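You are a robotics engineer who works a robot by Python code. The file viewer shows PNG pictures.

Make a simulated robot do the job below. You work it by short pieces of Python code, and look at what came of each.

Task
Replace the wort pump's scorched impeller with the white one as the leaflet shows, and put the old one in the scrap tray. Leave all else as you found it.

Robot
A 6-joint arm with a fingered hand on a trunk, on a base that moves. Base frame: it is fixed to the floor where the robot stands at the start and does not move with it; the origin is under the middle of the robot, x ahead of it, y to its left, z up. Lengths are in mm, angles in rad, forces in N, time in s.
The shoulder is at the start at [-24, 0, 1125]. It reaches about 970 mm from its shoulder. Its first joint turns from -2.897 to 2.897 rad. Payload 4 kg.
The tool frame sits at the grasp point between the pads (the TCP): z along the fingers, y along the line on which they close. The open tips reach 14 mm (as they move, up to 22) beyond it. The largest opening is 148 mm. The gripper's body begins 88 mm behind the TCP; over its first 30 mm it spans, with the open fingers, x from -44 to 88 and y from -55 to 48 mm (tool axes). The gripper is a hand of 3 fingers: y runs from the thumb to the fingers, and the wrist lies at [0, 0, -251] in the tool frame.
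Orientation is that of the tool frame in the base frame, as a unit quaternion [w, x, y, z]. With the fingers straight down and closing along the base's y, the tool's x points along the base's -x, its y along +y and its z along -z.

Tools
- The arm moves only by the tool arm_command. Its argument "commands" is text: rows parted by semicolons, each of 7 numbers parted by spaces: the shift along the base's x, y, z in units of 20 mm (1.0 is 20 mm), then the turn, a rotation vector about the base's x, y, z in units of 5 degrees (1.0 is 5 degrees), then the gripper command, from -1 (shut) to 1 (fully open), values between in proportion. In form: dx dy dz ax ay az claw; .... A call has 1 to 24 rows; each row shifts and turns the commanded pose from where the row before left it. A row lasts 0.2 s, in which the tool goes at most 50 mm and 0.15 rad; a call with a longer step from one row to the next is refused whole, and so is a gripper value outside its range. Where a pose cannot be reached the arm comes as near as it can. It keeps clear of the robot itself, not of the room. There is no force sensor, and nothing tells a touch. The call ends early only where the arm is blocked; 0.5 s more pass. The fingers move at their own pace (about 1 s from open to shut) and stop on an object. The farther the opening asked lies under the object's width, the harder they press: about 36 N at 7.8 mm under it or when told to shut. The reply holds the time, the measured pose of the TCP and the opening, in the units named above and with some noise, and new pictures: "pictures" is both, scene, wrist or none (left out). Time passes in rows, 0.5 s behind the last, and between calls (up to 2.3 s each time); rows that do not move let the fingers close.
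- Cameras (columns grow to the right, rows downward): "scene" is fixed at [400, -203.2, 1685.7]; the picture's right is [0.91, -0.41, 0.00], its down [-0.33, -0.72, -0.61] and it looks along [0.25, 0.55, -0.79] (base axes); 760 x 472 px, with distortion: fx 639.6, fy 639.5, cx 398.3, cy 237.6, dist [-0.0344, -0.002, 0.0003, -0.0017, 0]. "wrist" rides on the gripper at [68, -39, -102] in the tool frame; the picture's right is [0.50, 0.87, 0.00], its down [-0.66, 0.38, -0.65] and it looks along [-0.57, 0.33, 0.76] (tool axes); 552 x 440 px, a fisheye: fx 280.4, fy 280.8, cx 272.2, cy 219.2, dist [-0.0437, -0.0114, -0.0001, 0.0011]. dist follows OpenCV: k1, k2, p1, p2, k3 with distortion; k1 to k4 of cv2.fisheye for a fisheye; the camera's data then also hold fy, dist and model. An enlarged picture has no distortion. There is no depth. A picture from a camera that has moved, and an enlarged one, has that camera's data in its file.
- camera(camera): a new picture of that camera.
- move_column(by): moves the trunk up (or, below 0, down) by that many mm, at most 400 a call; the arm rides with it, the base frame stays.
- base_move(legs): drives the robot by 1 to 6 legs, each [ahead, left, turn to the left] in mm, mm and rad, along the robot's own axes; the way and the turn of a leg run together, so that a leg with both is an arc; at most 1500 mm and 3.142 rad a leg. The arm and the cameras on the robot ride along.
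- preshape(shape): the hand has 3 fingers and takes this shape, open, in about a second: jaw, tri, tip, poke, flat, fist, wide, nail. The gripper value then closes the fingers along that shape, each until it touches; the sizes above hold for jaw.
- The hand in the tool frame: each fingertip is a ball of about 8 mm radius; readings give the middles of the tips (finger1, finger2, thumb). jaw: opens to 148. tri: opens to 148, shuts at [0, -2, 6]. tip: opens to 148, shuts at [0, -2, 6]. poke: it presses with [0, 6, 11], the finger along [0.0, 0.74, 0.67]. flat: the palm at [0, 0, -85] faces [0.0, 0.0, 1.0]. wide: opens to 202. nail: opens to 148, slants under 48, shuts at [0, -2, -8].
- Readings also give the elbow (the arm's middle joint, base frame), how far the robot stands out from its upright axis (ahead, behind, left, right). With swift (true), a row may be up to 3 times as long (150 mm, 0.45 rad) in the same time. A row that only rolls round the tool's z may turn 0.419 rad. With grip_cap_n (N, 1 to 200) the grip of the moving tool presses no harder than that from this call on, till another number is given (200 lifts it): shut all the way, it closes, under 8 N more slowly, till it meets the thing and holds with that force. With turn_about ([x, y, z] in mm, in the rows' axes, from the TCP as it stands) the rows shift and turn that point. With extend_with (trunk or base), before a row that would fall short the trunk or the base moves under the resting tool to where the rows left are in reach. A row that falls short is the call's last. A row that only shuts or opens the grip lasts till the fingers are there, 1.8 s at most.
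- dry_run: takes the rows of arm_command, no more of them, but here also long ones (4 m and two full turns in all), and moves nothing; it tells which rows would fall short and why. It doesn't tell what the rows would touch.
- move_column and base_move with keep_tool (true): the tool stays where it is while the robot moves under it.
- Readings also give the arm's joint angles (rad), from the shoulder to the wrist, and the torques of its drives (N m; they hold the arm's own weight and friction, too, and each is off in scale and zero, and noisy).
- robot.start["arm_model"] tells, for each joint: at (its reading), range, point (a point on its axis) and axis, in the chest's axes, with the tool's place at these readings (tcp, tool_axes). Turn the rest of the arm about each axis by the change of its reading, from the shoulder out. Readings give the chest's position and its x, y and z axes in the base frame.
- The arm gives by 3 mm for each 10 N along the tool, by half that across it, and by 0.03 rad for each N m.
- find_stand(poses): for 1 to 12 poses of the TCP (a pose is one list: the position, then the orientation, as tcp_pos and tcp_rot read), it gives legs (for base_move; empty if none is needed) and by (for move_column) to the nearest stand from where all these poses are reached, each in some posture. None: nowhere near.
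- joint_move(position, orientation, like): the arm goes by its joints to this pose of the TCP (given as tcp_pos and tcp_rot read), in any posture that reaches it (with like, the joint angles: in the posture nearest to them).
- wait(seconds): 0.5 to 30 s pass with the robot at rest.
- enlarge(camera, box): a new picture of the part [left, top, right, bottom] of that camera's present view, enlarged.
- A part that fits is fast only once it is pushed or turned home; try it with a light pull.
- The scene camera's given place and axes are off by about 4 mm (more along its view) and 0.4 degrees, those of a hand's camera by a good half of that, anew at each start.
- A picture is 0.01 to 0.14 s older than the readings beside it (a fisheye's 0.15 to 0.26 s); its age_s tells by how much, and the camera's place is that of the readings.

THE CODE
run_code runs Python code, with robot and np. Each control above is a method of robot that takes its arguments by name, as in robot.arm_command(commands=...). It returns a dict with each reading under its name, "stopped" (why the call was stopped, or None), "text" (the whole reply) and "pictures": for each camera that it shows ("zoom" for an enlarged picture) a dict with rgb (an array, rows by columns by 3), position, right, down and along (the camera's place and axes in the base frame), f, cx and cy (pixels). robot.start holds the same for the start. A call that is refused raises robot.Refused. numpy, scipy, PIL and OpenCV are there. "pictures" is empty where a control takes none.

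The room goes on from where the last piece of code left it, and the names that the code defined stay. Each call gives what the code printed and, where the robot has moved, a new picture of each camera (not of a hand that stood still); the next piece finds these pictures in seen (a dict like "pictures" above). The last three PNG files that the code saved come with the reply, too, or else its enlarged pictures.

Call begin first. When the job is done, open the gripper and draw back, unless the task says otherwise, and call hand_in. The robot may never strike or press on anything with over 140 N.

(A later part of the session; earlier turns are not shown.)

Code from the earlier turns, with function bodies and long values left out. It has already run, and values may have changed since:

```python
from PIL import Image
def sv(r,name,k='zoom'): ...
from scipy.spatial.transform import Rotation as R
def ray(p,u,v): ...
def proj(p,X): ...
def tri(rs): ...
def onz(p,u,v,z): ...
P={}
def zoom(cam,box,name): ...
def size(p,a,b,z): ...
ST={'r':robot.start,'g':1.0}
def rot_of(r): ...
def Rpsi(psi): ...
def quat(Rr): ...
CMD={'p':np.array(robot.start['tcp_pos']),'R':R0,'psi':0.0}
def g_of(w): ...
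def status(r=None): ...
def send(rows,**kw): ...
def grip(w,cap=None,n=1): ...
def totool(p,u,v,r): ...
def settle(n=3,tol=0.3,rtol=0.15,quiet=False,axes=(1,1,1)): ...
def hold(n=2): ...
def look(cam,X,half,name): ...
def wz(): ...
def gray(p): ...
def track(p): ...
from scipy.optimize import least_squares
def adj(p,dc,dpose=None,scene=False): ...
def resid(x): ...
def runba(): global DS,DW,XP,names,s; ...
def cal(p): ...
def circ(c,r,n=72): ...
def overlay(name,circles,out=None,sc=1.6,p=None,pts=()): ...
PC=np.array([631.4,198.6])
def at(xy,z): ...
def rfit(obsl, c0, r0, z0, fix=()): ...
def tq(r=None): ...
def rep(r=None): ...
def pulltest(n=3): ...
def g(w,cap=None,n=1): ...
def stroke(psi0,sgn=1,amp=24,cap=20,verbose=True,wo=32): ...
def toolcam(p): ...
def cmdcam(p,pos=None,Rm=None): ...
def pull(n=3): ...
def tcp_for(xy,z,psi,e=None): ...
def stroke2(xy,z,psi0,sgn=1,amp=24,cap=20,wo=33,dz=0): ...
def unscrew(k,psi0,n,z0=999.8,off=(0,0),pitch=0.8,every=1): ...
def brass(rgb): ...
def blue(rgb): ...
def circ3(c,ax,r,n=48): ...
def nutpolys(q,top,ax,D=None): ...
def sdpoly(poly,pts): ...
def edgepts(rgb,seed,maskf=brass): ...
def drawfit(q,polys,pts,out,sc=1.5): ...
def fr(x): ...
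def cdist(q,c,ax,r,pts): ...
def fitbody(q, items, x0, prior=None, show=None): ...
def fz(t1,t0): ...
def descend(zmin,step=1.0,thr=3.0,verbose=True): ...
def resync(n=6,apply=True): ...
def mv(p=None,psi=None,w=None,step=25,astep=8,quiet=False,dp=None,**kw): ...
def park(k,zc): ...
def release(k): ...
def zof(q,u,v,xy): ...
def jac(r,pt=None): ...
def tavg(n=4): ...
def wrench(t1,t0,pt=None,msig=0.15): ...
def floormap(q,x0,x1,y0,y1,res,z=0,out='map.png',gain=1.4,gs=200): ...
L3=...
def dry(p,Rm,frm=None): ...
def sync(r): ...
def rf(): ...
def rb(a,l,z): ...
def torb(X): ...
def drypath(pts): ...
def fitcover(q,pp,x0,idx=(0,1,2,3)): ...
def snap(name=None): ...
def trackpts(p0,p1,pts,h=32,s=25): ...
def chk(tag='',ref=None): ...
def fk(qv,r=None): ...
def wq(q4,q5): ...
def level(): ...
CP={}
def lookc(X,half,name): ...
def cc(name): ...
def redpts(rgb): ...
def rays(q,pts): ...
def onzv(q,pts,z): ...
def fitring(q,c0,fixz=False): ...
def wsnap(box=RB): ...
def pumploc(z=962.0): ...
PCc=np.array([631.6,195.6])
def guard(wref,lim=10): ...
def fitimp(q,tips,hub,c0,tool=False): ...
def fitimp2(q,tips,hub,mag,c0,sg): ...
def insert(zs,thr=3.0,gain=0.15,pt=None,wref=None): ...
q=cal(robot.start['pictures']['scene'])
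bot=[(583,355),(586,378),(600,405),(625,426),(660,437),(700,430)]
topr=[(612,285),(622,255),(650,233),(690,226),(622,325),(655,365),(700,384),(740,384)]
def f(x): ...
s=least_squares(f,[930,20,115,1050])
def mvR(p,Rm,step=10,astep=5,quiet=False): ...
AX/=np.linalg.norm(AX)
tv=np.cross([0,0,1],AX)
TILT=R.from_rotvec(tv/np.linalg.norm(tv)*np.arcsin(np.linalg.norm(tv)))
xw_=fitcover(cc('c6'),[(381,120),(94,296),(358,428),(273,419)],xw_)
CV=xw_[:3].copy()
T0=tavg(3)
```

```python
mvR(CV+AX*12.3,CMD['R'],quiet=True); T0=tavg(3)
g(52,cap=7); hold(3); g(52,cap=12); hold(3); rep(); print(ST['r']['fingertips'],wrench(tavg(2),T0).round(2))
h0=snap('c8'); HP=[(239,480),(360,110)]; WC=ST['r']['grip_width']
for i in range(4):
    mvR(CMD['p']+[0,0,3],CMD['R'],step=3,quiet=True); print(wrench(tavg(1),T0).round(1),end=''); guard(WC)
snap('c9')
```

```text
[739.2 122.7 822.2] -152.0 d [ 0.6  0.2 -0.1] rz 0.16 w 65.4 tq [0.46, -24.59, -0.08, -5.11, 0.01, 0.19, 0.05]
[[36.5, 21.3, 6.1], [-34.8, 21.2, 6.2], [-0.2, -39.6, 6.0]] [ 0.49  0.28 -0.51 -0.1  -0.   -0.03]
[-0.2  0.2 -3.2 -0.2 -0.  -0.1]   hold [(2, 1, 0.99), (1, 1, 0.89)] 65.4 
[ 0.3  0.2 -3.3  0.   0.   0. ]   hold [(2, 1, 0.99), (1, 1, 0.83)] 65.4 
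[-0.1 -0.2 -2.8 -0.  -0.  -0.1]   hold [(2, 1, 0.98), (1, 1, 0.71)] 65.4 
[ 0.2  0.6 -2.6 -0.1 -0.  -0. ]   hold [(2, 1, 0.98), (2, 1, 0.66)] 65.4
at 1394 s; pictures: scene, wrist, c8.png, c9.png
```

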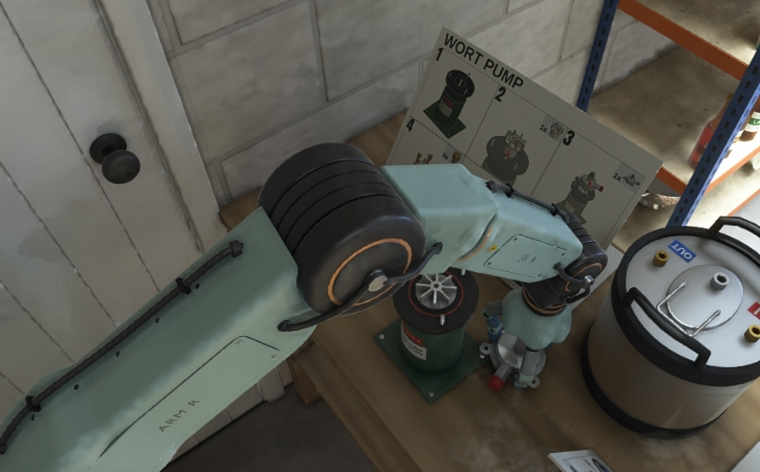

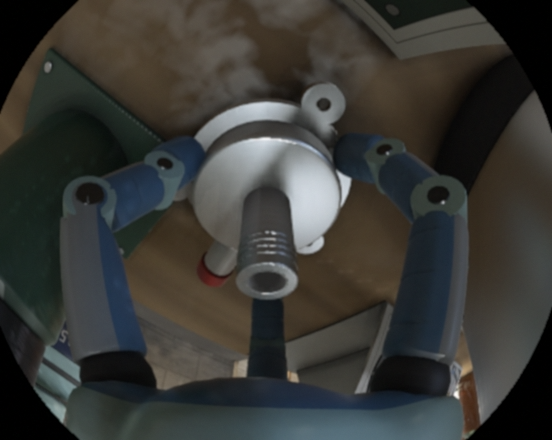

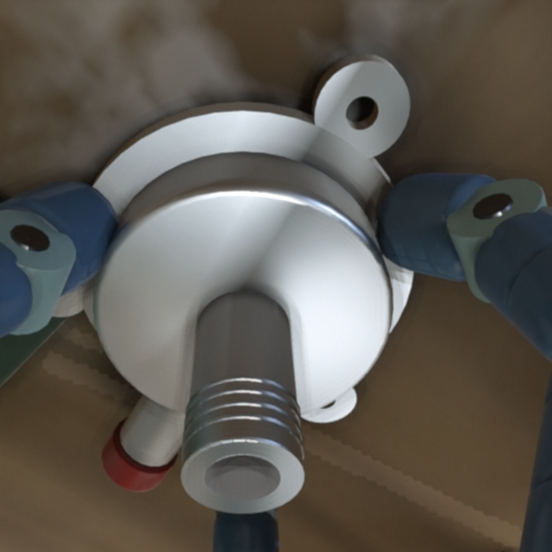

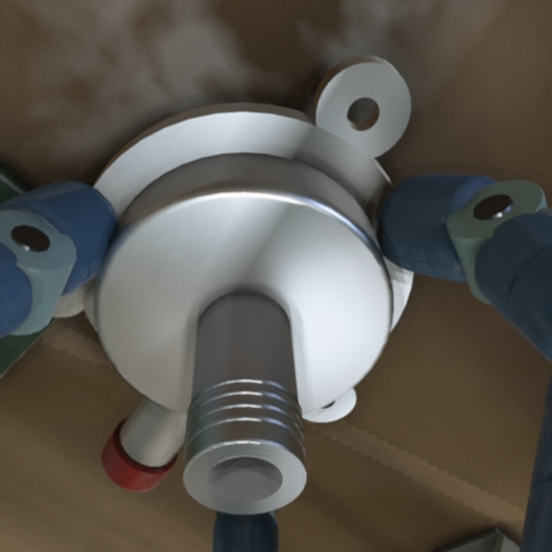

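```python
HP=[(239,480),(240,300)]
mvR([725,85,836],CMD['R'],step=8,quiet=True); guard(WC)
mvR([682,36,836],Rpsi(-152),step=8,astep=1,quiet=True); guard(WC); T0=tavg(2)
for ps in (-131,-110,-89,-68,-46.6):
    mv(psi=ps,astep=5,quiet=True); print(ps,wrench(tavg(1),T0).round(1),end=''); guard(WC)
snap('c9'); look('scene',CMD['p']+[0,0,30],80,'c9s')
```

```text
hold [(2, 1, 0.88), (-1, 1, 0.81)] 65.4 
   hold [(2, 1, 0.91), (0, 1, 0.93)] 65.4 
-131 [ 0.1 -0.2  0.1  0.   0.   0. ]   hold [(3, 1, 0.83), (0, 1, 0.83)] 65.4 
-110 [ 0.1  0.3 -0.1 -0.  -0.  -0. ]   hold [(3, 1, 0.83), (0, 1, 0.86)] 65.4 
-89 [-0.1 -0.  -0.7  0.   0.   0. ]   hold [(3, 1, 0.85), (0, 1, 0.91)] 65.4 
-68 [-0.2 -0.2  0.8 -0.   0.1 -0. ]   hold [(3, 1, 0.77), (1, 1, 0.92)] 65.4 
-46.6 [-0.3 -0.4  0.4  0.1 -0.   0. ]   hold [(3, 1, 0.73), (0, 1, 0.91)] 65.4
at 1407 s; pictures: scene, wrist, c9.png, c9s.png
```

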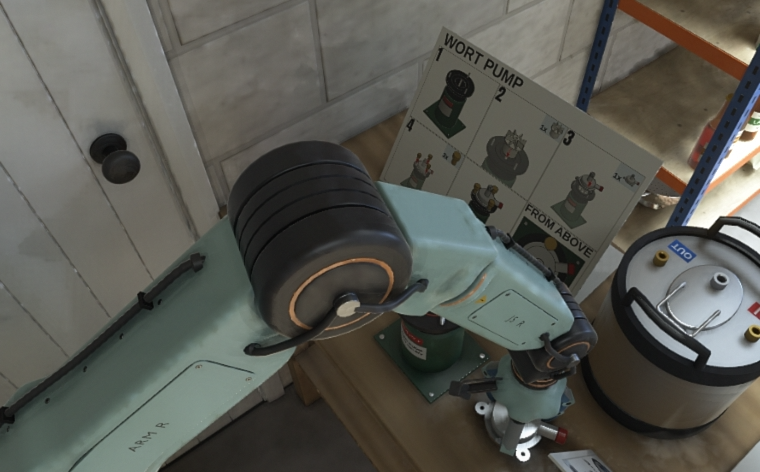

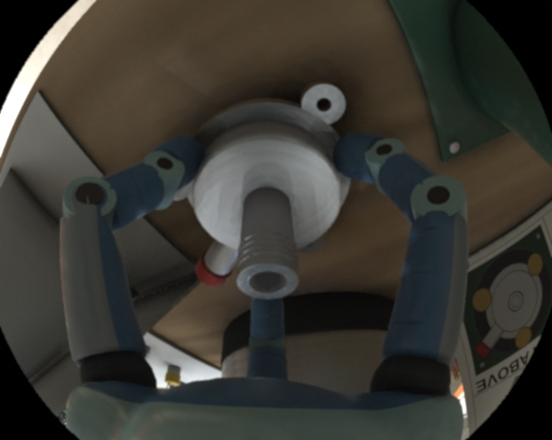

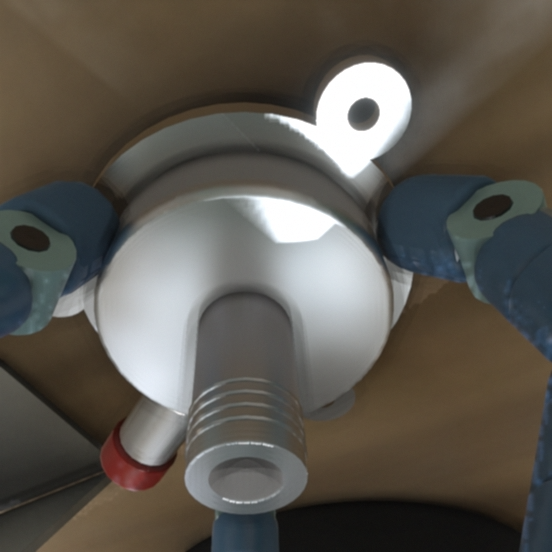

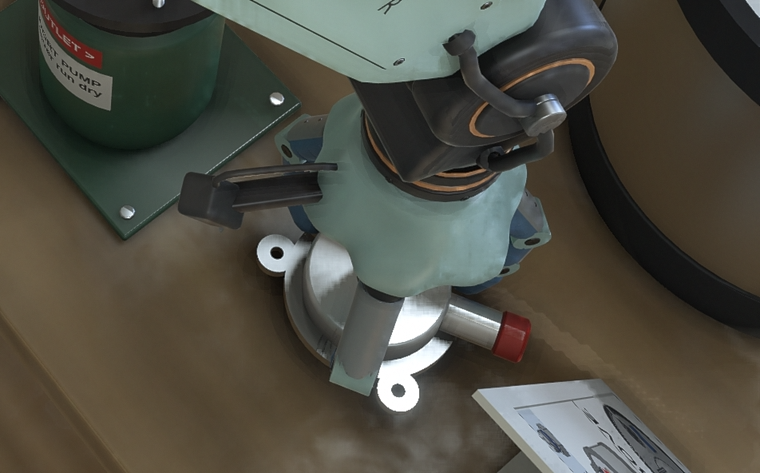

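```python
mv([682,50,900],step=12,quiet=True); guard(WC)
mv([680,60,1020],step=12,quiet=True); guard(WC)
mv(at(PCc,1020),step=12,quiet=True); guard(WC)
mv(at(PCc,1003),step=4); hold(2); guard(WC)
zoom('wrist',[180,50,380,310],'c10'); zoom('wrist',[270,60,370,160],'c11'); zoom('scene',[385,245,495,335],'c10s')
```

```text
hold [(8, -2, 0.69), (3, 0, 0.83)] 63.7 
   hold [(10, -2, 0.78), (4, -1, 0.85)] 63.3 BAD
Traceback (most recent call last):
  File "code96", line 2, in <module>
    mv([680,60,1020],step=12,quiet=True); guard(WC)
                                          ~~~~~^^^^
  File "code80", line 5, in guard
    if bad: raise RuntimeError('hold changed')
            ^^^^^^^^^^^^^^^^^^^^^^^^^^^^^^^^^^
RuntimeError: hold changed
at 1411 s; pictures: scene, wrist, 2243_zoom.png, 2245_zoom.png
```

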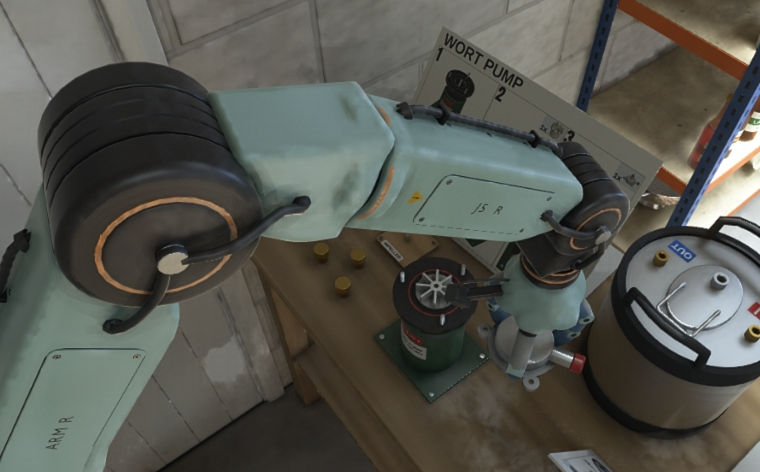

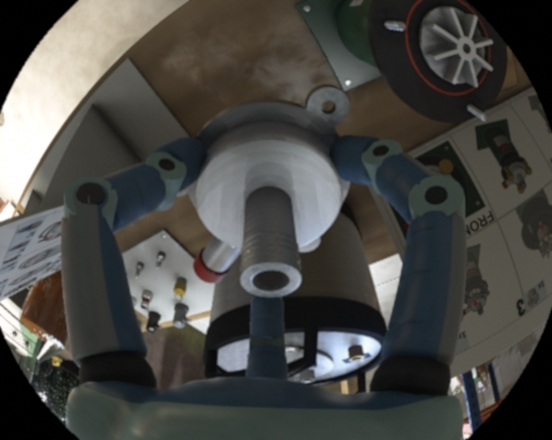

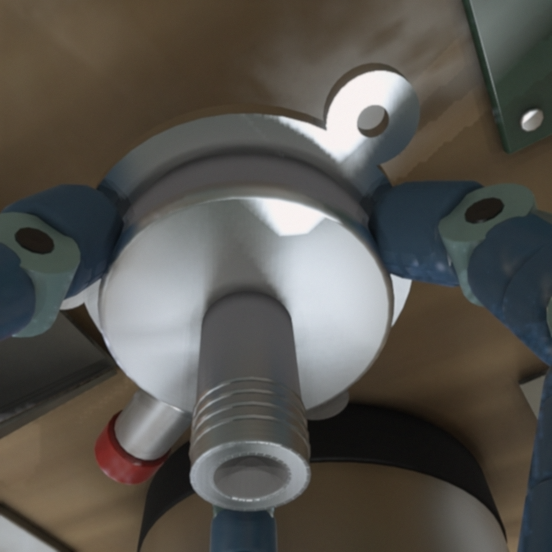

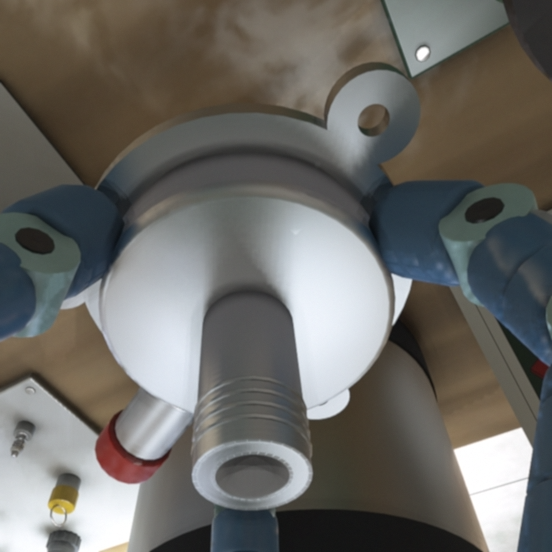

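```python
p=snap('c12'); print(ST['r']['fingertips'])
def fitcov2(q,ears,inl,circs,x0,show=None):
    def mk(x): return x[:3],R.from_rotvec(x[3:6])
    def f(x):
        c,Rr=mk(x); ax=Rr.apply([0,0,1]); o=[]
        for i,uv in ears: o.append(proj(q,c+Rr.apply(L3[i]))[0]-uv)
        if inl is not None: o.append(proj(q,c+ax*59)[0]-inl)
        for h,r,pp in circs: o.append(cdist(q,c+ax*h,ax,r,pp))
        return np.concatenate(o)
    s=least_squares(f,x0,x_scale=[1,1,1,.02,.02,.02]); c,Rr=mk(s.x); ax=Rr.apply([0,0,1]); e=Rr.apply([1,0,0])
    print('c',c.round(2),'axis',ax.round(4),'ear0',np.degrees(np.arctan2(e[1],e[0])).round(2),s.fun.round(1))
    if show: drawfit(q,[proj(q,circ3(c+ax*h,ax,r)) for h,r in [(0,42),(59,10.5),(0,34),(16,34)]]+[proj(q,circ3(c+Rr.apply(L3[i]),ax,r)) for i in range(3) for r in (9.5,3.3)],[],show)
    return s.x
RC0=(Rpsi(-46.6).inv()*R.from_euler('z',133.4,degrees=True)).as_rotvec()
xa=fitcov2(toolcam(P['c8']),[(0,(361,110))],(242,476),[(0,42,[(245,111),(180,122),(130,152),(411,285),(83,300)]),(59,10.5,[(181,476),(304,476),(242,512)])],np.r_[0,0,12,RC0])
xb=fitcov2(toolcam(P['c12']),[(0,(373,120))],(252,475),[(0,42,[(250,113),(190,122),(140,149),(410,285),(86,295)]),(59,10.5,[(191,474),(313,474),(252,510)])],np.r_[0,0,12,RC0],show='f.png')
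```

```text
[[33.9, 20.1, 6.1], [-34.0, 19.3, 4.6], [-0.5, -38.4, 5.4]]
c [ 0.29  0.14 13.16] axis [ 0.0143 -0.0092 -0.9999] ear0 -0.56 [-1.   1.5  0.5 -0.   0.1 -0.  -2.  -1.1  0.9 -0.4 -0.4  0.1]
c [ 0.02  1.   14.64] axis [ 0.0066  0.0154 -0.9999] ear0 2.84 [-0.4  0.6  0.2  0.2  0.4  0.3 -1.6 -1.3 -0.2  0.6  0.5  0.6]
at 1411 s; pictures: c12.png, f.png
```

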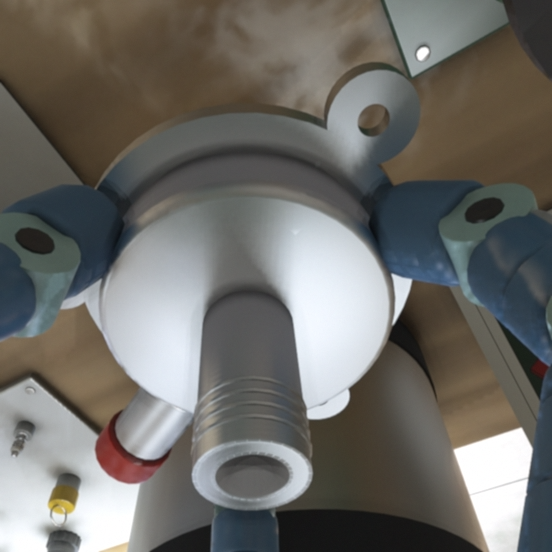

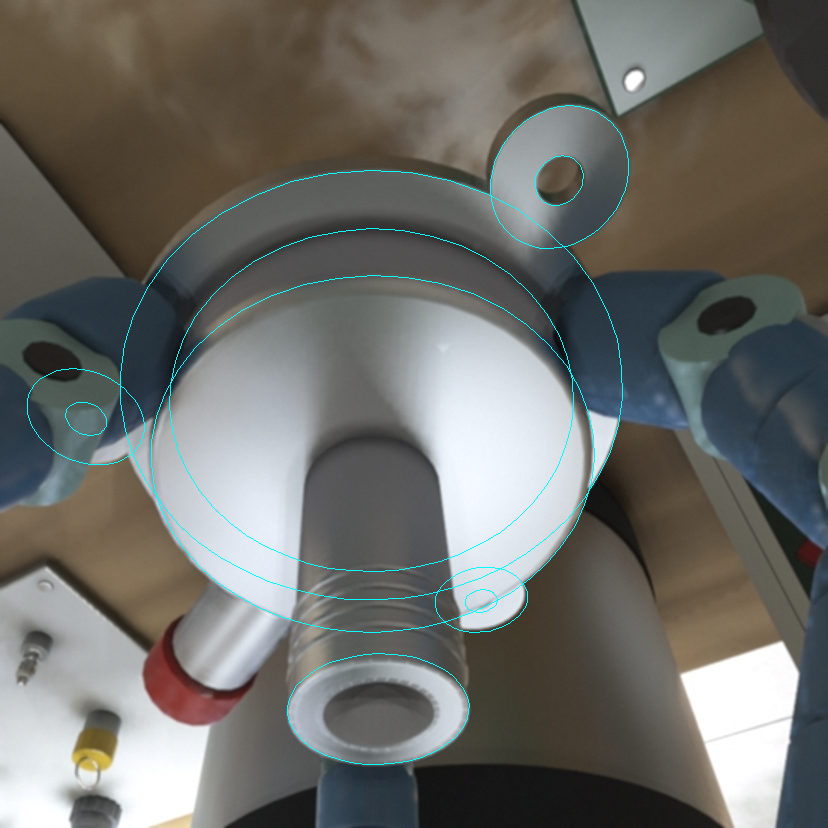

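```python
h0=P['c12']; HP=[(252,475),(245,300)]; WC=ST['r']['grip_width']
YAW=133.45
def covpose(xc,X,yaw=None):
    Rm=R.from_euler('z',YAW if yaw is None else yaw,degrees=True)*R.from_rotvec(xc[3:6]).inv()
    return np.array(X)-Rm.apply(xc[:3]),Rm
p_,R_=covpose(xb,at(PCc,1005)); mvR(p_,R_,step=10,astep=1); guard(WC,6)
p_,R_=covpose(xb,at(PCc,990)); mvR(p_,R_,step=4); hold(2); guard(WC,6)
snap('c13'); zoom('wrist',[270,60,370,160],'c11'); zoom('scene',[385,245,495,335],'c10s')
```

```text
t 1414.7 pos [630.8, 196.1, 1019.1] dpos [-0.   1.5 -0.6] psi -46.6 drot [ 0.29  0.23 -0.09] w 63.4 stop None
   hold [(-1, 1, 0.94), (1, 0, 0.9)] 63.4 
t 1415.9 pos [632.2, 195.0, 1003.4] dpos [ 1.4  0.4 -1.3] psi -46.6 drot [ 0.29  0.23 -0.09] w 63.4 stop None
   hold [(-1, 0, 0.96), (1, -1, 0.88)] 63.4
at 1416 s; pictures: scene, wrist, c13.png, c11.png, c10s.png
```

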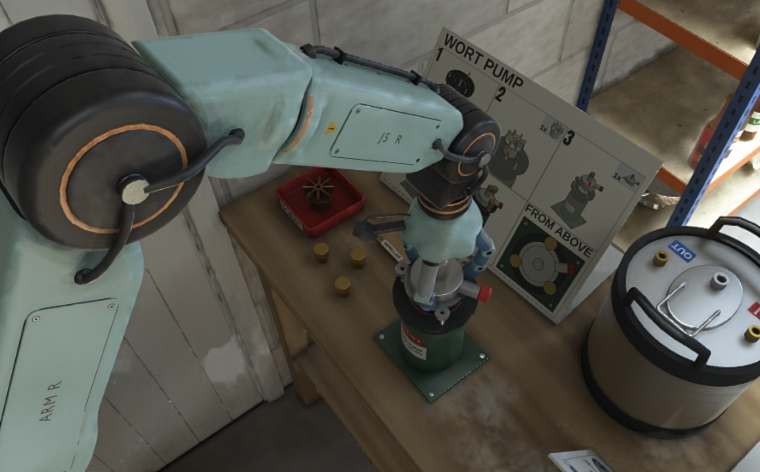

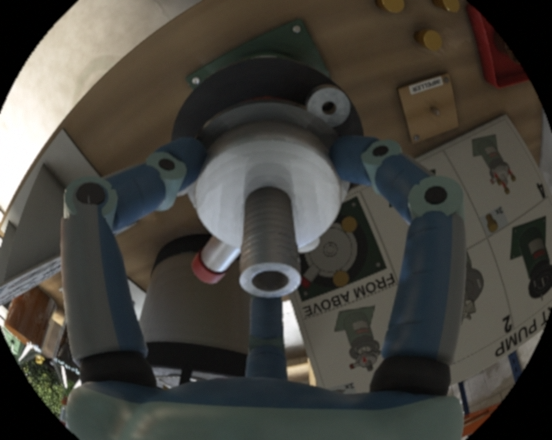

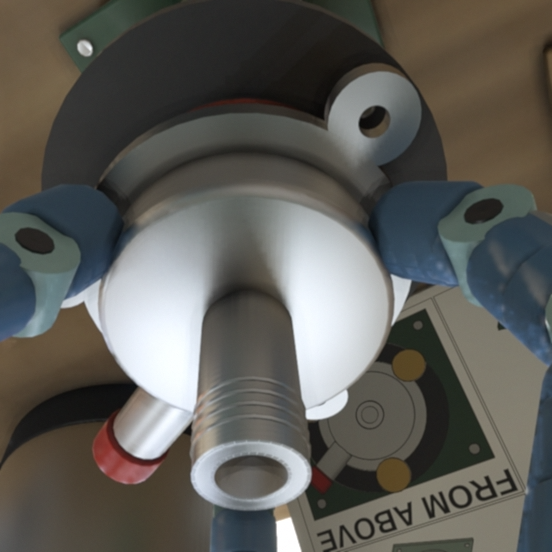

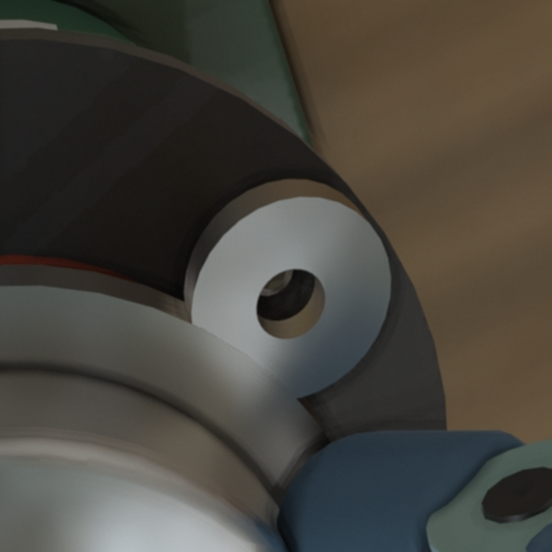

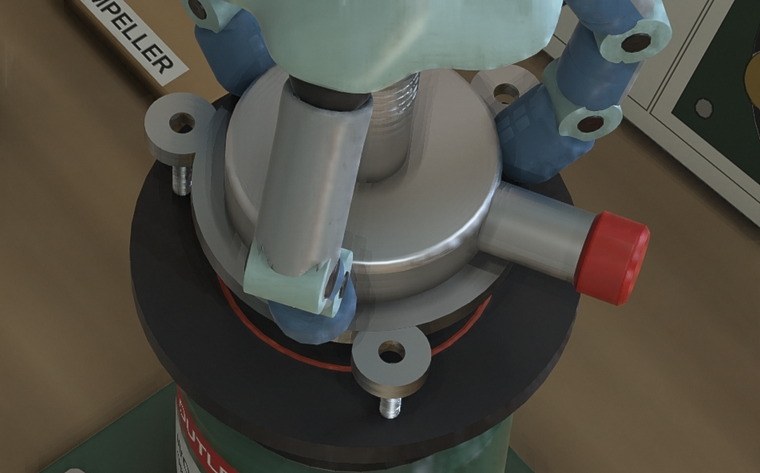

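```python
qs=cal(P['c10s']); qr=cal(P['refnew'])
STUD={k:onz(qr,*uv,979.7) for k,uv in {'A':(393,370),'B':(181,145),'C':(504,108)}.items()}
def earerr(holes,zs=(986,987,988,989)):
    for z in zs:
        D={k:(onz(qs,*uv,z)-STUD[k])[:2] for k,uv in holes.items()}
        m=np.mean(list(D.values()),0); yaw=np.mean([np.cross(STUD[k][:2]-PC,D[k]-m)/48.1**2 for k in D])
        print(z,{k:v.round(2) for k,v in D.items()},'mean',m.round(2),'yaw',np.degrees(yaw).round(2))
earerr({'A':(392,352),'B':(182,122),'C':(506,94)})
qw=cmdcam(P['c11']); zE=(CMD['p']+CMD['R'].apply(xb[:3]))[2]
for dz in (-1,0,1):
    print(zE+dz,(onz(qw,291,304,zE+dz)-onz(qw,274,276,981.4))[:2].round(2))
```

```text
986 {'A': array([0.1 , 1.39]), 'B': array([1.4 , 2.39]), 'C': array([ 0.02, -0.05])} mean [0.5  1.24] yaw -1.2
987 {'A': array([-0.22,  0.88]), 'B': array([1.11, 1.77]), 'C': array([-0.38, -0.64])} mean [0.17 0.67] yaw -1.2
988 {'A': array([-0.53,  0.37]), 'B': array([0.82, 1.14]), 'C': array([-0.78, -1.23])} mean [-0.16  0.1 ] yaw -1.2
989 {'A': array([-0.84, -0.13]), 'B': array([0.54, 0.51]), 'C': array([-1.18, -1.82])} mean [-0.5  -0.48] yaw -1.2
989.0426696596163 [0.4  0.29]
990.0426696596163 [0.03 0.14]
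991.0426696596163 [-0.34 -0.01]
at 1416 s; pictures: none, as the robot has not moved
```

```python
YAW+=1.2; TG=at(PCc+[0.6,0.6],988.3)
p_,R_=covpose(xb,TG); mvR(p_,R_,step=4); hold(2); guard(WC,6)
zoom('wrist',[270,60,370,160],'c11'); zoom('scene',[385,245,495,335],'c10s')
```

```text
t 1417.0 pos [632.2, 194.8, 1002.5] dpos [ 0.8 -0.4 -0.5] psi -46.6 drot [-0.31 -0.04  0.05] w 63.3 stop None
   hold [(-2, 0, 0.95), (0, 1, 0.84)] 63.3
at 1418 s; pictures: scene, wrist, c11.png, c10s.png
```

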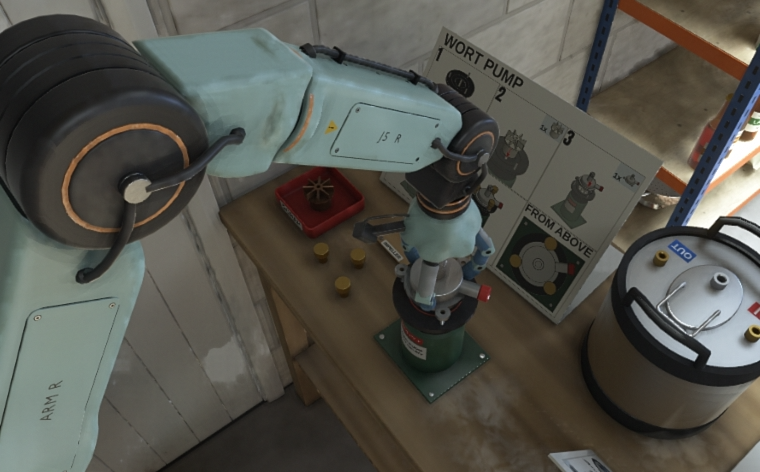

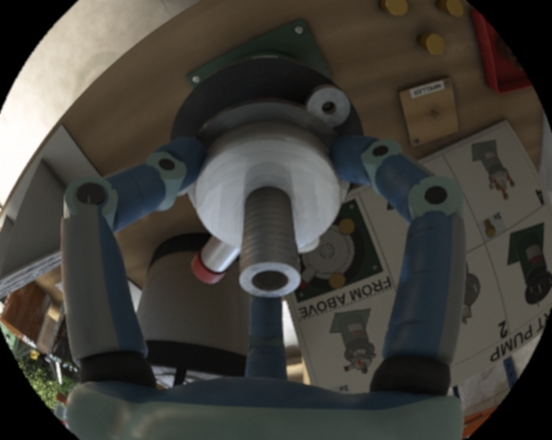

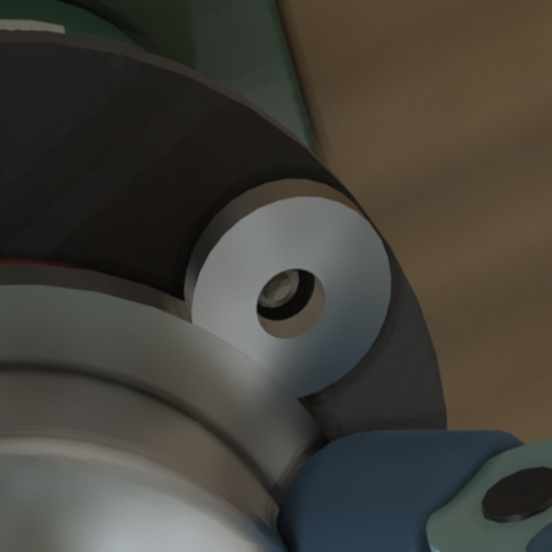

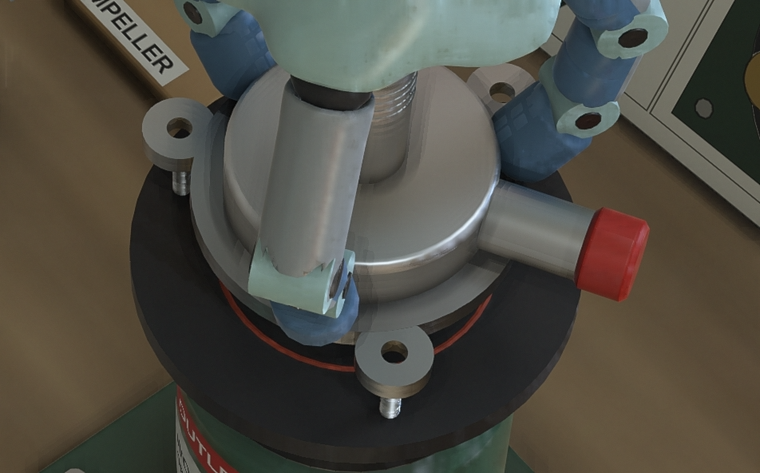

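```python
earerr({'A':(394,352),'B':(179,128),'C':(502,92)},zs=(987,988,989))
qw=cmdcam(P['c11']); zE=(CMD['p']+CMD['R'].apply(xb[:3]))[2]
for dz in (-1,0,1): print(zE+dz,(onz(qw,291,304,zE+dz)-onz(qw,277,287,981.4))[:2].round(2))
T0=tavg(3); z0=CMD['p'][2]
ok=insert(z0-np.arange(1,9,1.0),thr=2.5,pt=18,wref=WC); print(ok); chk()
zoom('wrist',[270,60,370,160],'c11'); zoom('scene',[385,245,495,335],'c10s')
```

```text
987 {'A': array([0.22, 0.68]), 'B': array([-0.35,  0.41]), 'C': array([-1.01,  0.34])} mean [-0.38  0.48] yaw 0.22
988 {'A': array([-0.09,  0.17]), 'B': array([-0.63, -0.21]), 'C': array([-1.41, -0.25])} mean [-0.71 -0.1 ] yaw 0.22
989 {'A': array([-0.41, -0.34]), 'B': array([-0.92, -0.83]), 'C': array([-1.81, -0.84])} mean [-1.04 -0.67] yaw 0.22
987.3426696596163 [-0.17  0.33]
988.3426696596163 [-0.54  0.18]
989.3426696596163 [-0.9   0.02]
[ 631.4  195.2 1002. ] [ 0.31 -0.24  0.2   0.03  0.04  0.01] 1001.5 62.5
[ 631.4  195.2 1001. ] [ 1.01  0.2   1.31 -0.03  0.04 -0.02] 1001.0 62.2
[ 631.4  195.2 1000. ] [ 0.52 -0.38 -0.27  0.04  0.   -0.04] 1000.4 61.8
[631.4 195.2 999. ] [ 0.33 -0.97  0.3   0.03  0.05 -0.09] 999.7 61.9
[631.4 195.2 998. ] [ 0.47 -0.63  0.19  0.02  0.05 -0.08] 998.5 62.0
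[631.4 195.2 997. ] [ 0.24 -0.03  0.7  -0.    0.08 -0.  ] 996.2 62.0
[631.4 195.2 996. ] [ 0.28 -0.22  0.44  0.03  0.1   0.01] 995.5 62.0
[631.4 195.2 995. ] [ 0.25 -0.08 -0.16 -0.02  0.03 -0.03] 994.9 62.4
True
 [(3, -1, 0.96), (3, -2, 0.86)] w 62.4 t 1427.6
at 1428 s; pictures: scene, wrist, c11.png, c10s.png
```

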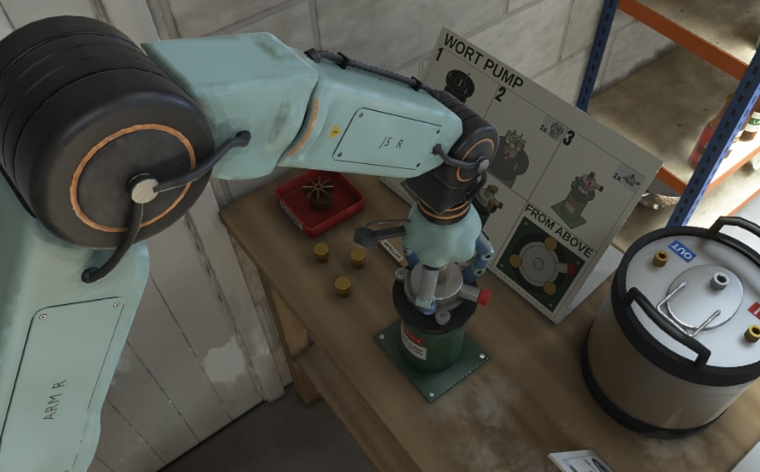

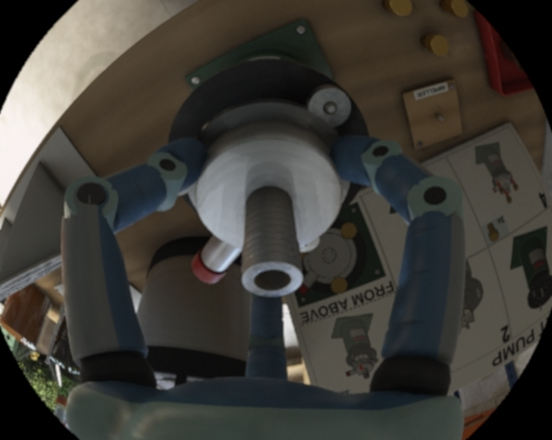

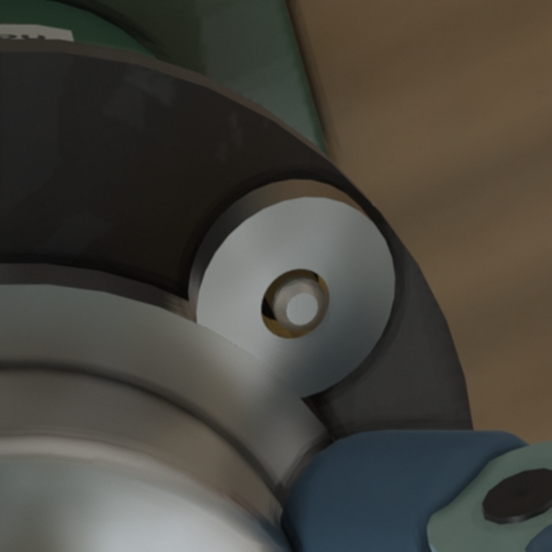

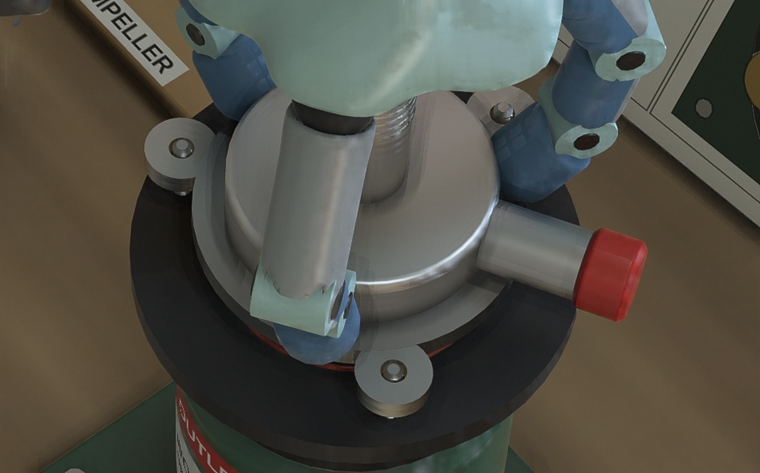

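```python
z0=CMD['p'][2]
ok=insert(list(z0-np.array([2,4,6,8,10,11.5,12.5,13.5,14.5,15.5,16.5])),thr=6,pt=18,wref=WC); print(ok); chk()
mvR(CMD['p']+[0,0,1],CMD['R'],quiet=True); g(52,cap=4); hold(2); g(76); hold(3)
mvR(CMD['p']+[0,0,25],CMD['R'],step=5); mvR(CMD['p']+[0,0,60],Rpsi(-46.6),step=12); CMD['psi']=-46.6
mv([580,320,1075],psi=-16.6,step=25); hold(1)
zoom('scene',[385,245,495,335],'cov2')
a=P['refcover']['rgb']; b=P['cov2']['rgb']; Image.fromarray(np.dstack([gray(P['refcover']),gray(P['cov2']),gray(P['cov2'])]).astype(np.uint8)).save('cmp.png')
```

```text
[631.4 195.2 993. ] [ 0.08 -0.2   0.13  0.02  0.03 -0.03] 993.1 62.4
[631.4 195.2 991. ] [ 0.5   0.13  0.25 -0.07  0.08 -0.03] 990.7 62.4
[631.4 195.2 989. ] [ 0.4   0.28 -0.05 -0.03  0.1  -0.01] 988.3 62.4
[631.4 195.2 987. ] [ 0.79 -0.61  0.1   0.04  0.07 -0.06] 985.7 62.4
[631.4 195.2 985. ] [ 0.68 -0.29 -0.1  -0.03  0.1  -0.05] 985.5 62.4
[631.4 195.2 983.5] [ 0.75 -0.06  0.23 -0.03  0.12 -0.02] 982.0 62.4
[631.4 195.2 982.5] [ 0.53  0.05  1.03 -0.06  0.11 -0.04] 981.5 62.4
[631.4 195.2 981.5] [ 0.02 -0.18  1.98  0.04  0.05 -0.03] 982.5 62.4
[631.4 195.2 980.5] [0.56 0.38 4.62 0.05 0.1  0.02] 980.9 62.4
[631.4 195.2 979.5] [ 0.66  0.43  6.11 -0.01  0.09  0.03] 980.8 62.4
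False
 [(-4, -4, 0.91), (0, -3, 0.85)] w 62.4 t 1438.9
t 1443.8 pos [630.7, 195.6, 1004.8] dpos [-0.7  0.4 -0.7] psi -46.6 drot [-0.16  0.03  0.05] w 75.9 stop None
t 1445.3 pos [632.3, 194.9, 1064.0] dpos [ 0.9 -0.3 -1.5] psi -46.6 drot [-0.15 -0.06  0.34] w 75.9 stop None
t 1447.0 pos [581.4, 321.8, 1073.5] dpos [ 1.4  1.8 -1.5] psi -16.6 drot [-0.13 -0.1   0.16] w 75.9 stop None
at 1447 s; pictures: scene, wrist, cov2.png, cmp.png
```

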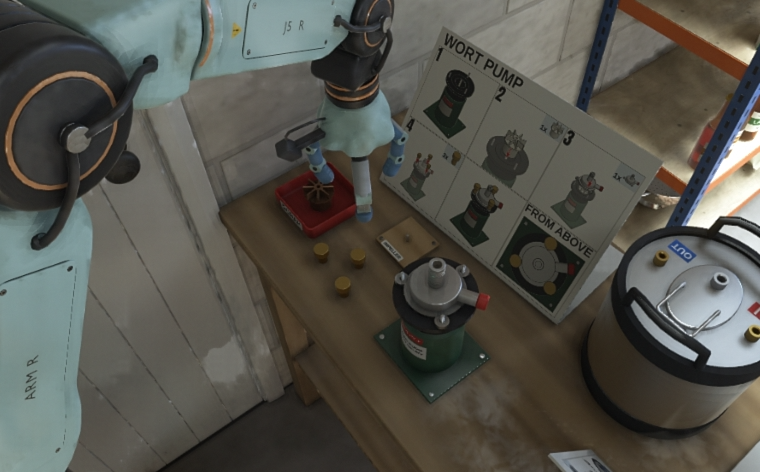

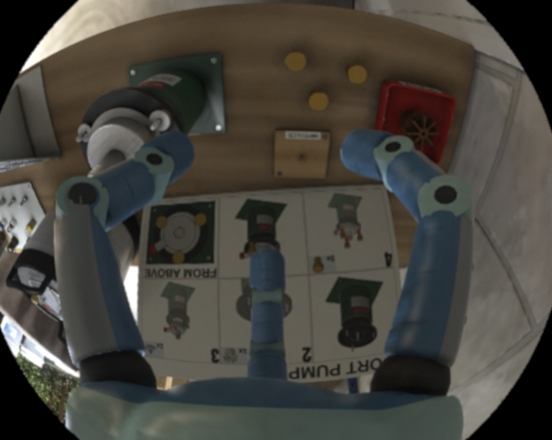

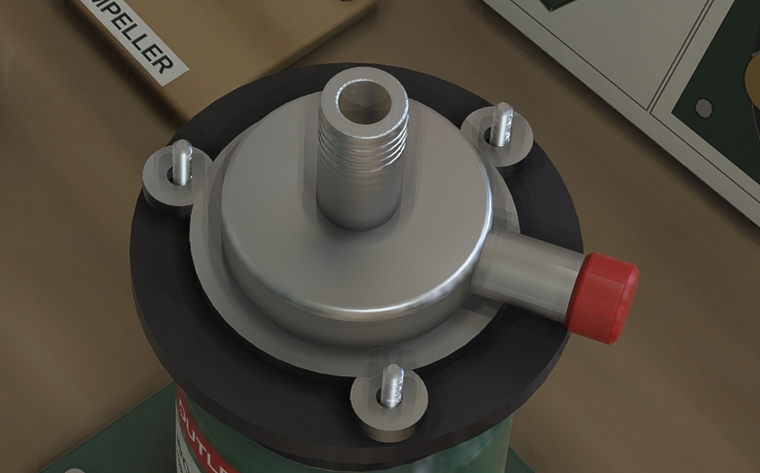

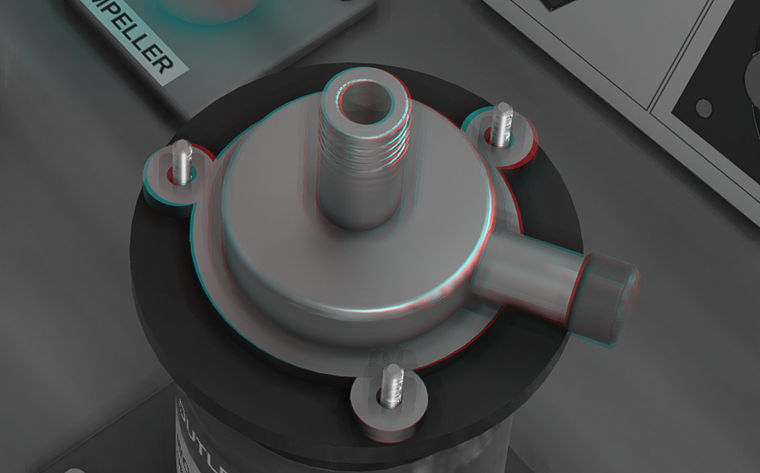

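```python
level(); resync()
g(44); mv([560,380,1000],psi=7.4,step=20); mv([548,345,880],step=15)
qq=lookc([547,343,825],45,'nc0')
q=toolcam(P['pkC'])
def f(x):
    c=np.array([x[0],x[1],x[2]]); a=np.array([0,0,1.])
    return np.r_[cdist(q,c+a*.5,a,12.5,[(135,372),(371,374),(253,470),(252,280)]),cdist(q,c+a*x[3],a,12.5,[(254,216)]),cdist(q,c+a*x[5],a,x[4],[(256,166),(194,210),(319,212)])]
s=least_squares(f,[-1,-2,-2,12.5,7.5,34.5]); print(s.x.round(2),s.fun.round(1))
```

```text
level [ 0.13 -0.04 -0.16] [0.04 0.08 0.12]
resync [ 0.5   0.95 -0.37] [0.53 0.31 0.52]
t 1457.7 pos [560.5, 382.1, 1000.1] dpos [0.5 2.1 0.1] psi 7.4 drot [-0.11 -0.12  0.05] w 43.2 stop None
t 1459.9 pos [548.4, 343.9, 879.5] dpos [ 0.4 -1.1 -0.5] psi 7.4 drot [ 0.01 -0.11 -0.06] w 43.6 stop None
[-1.35 -0.57 -1.39 13.05  8.02 32.71] [-1.2 -0.1  0.9  0.7 -0.   0.1  0.7 -0.7]
at 1460 s; pictures: scene, wrist, nc0.png
```

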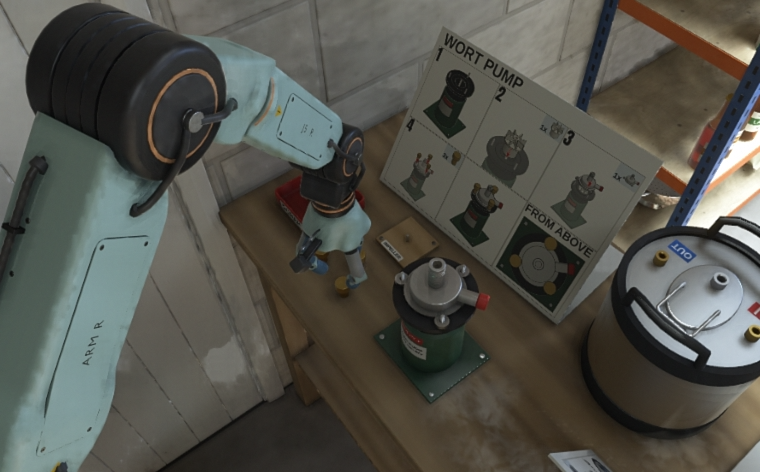

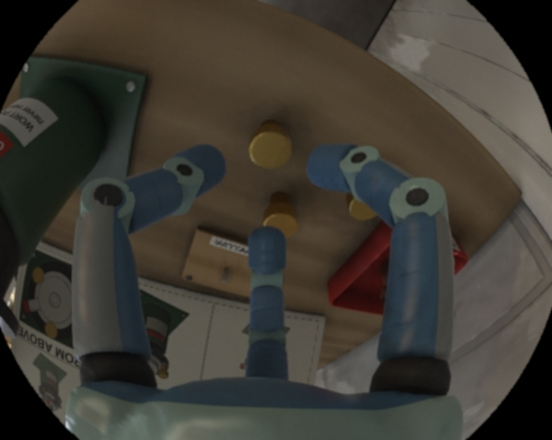

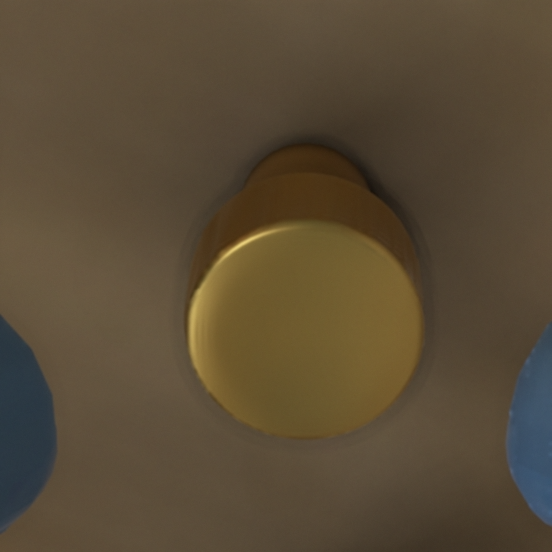

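```python
X=onz(cc('nc0'),306,329,834.5); print(X)
NB=[207,125,327,245]
def nsnap(name):
    P[name]=robot.enlarge(camera='wrist',box=NB)['pictures']['zoom']; Image.fromarray(P[name]['rgb']).save(name+'.png'); CP[name]=(CMD['p'].copy(),CMD['R']); return P[name]
g(40); mv(at(X,850),step=8); mv(at(X,834),step=4); hold(2); nsnap('nc1')
overlay('nc1',[([0,0,0],12.5),([0,0,12.5],12.5),([0,0,32.5],8)],p=toolcam(P['nc1']))
```

```text
[544.63463005 344.53514487 834.5       ]
t 1462.3 pos [543.6, 342.3, 848.2] dpos [-1.  -2.3 -1.8] psi 7.4 drot [ 0.01 -0.11 -0.06] w 39.6 stop None
t 1463.7 pos [544.3, 344.4, 833.5] dpos [-0.3 -0.2 -0.5] psi 7.4 drot [ 0.01 -0.11 -0.06] w 39.6 stop None
at 1464 s; pictures: scene, wrist, nc1.png, nc1_o.png
```

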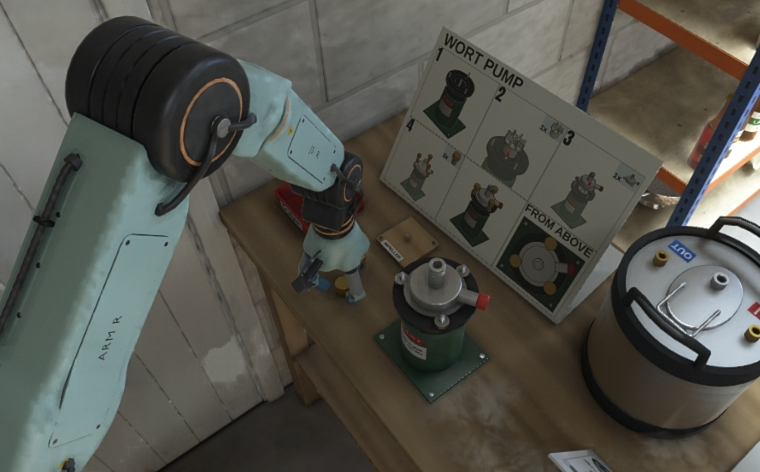

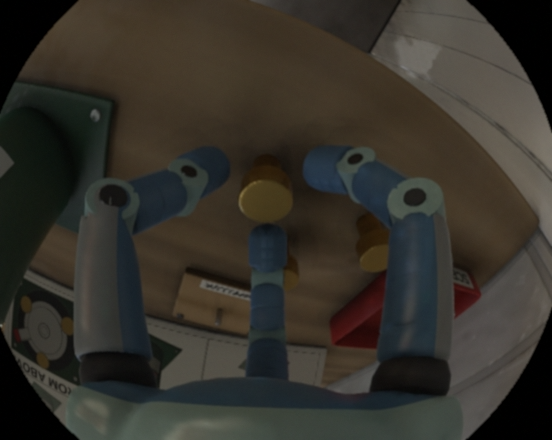

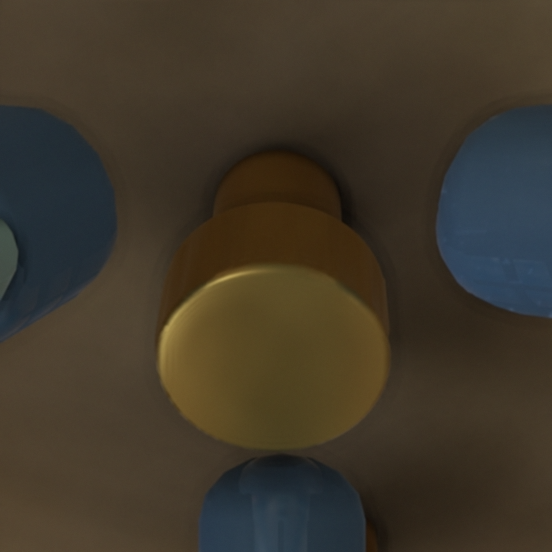

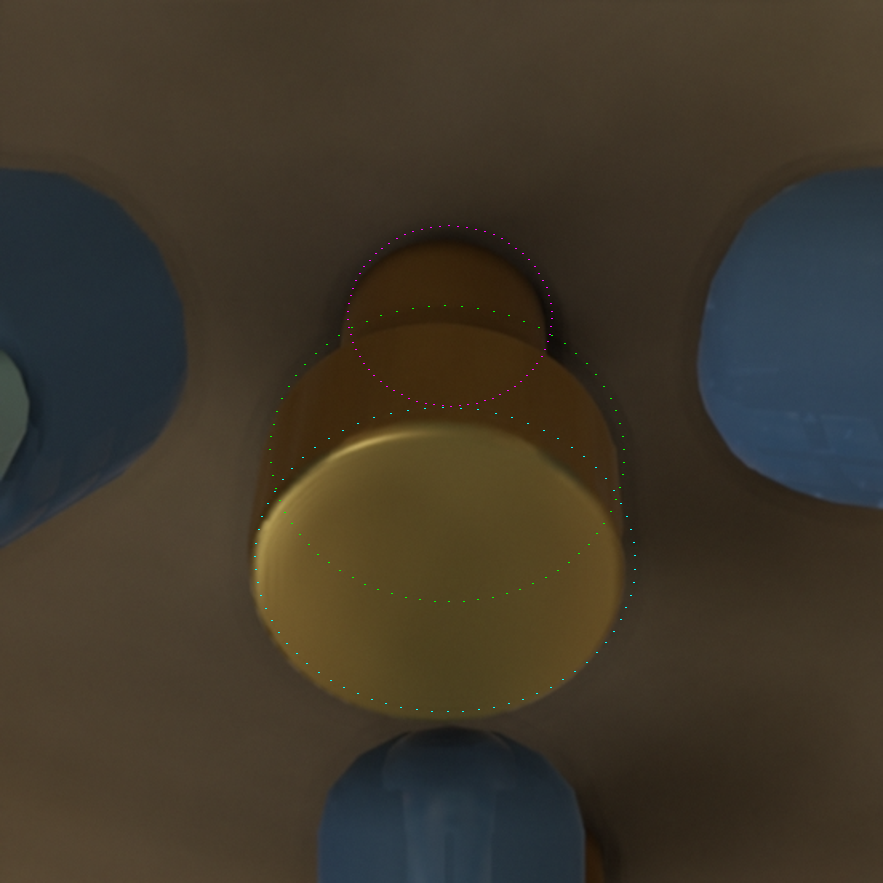

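```python
mv(dp=[1.3,0.5,-0.5],quiet=True); hold(2); nsnap('nc1'); ZGRIP=CMD['p'][2]
g(12,cap=6); hold(3); g(12,cap=13); hold(2); rep(); print(ST['r']['fingertips']); nsnap('nc2')
mv(dp=[0,0,20],step=5); hold(1); h0=snap(); HP=[(245,300)]; WN=ST['r']['grip_width']; nsnap('nc3')
```

```text
[545.9 345.1 833.5] 7.4 d [ 1.7 -0.1 -0.8] rz -0.06 w 22.3 tq [-1.19, -20.83, 0.23, -4.49, -0.07, 0.1, -0.03]
[[15.6, 8.0, 5.2], [-15.5, 8.7, 5.3], [-0.5, -16.8, 5.1]]
t 1469.2 pos [543.5, 344.6, 853.4] dpos [-2.4 -0.5 -0.1] psi 7.4 drot [ 0.01 -0.11  0.05] w 22.3 stop None
at 1470 s; pictures: scene, wrist, nc1.png, nc2.png, nc3.png
```

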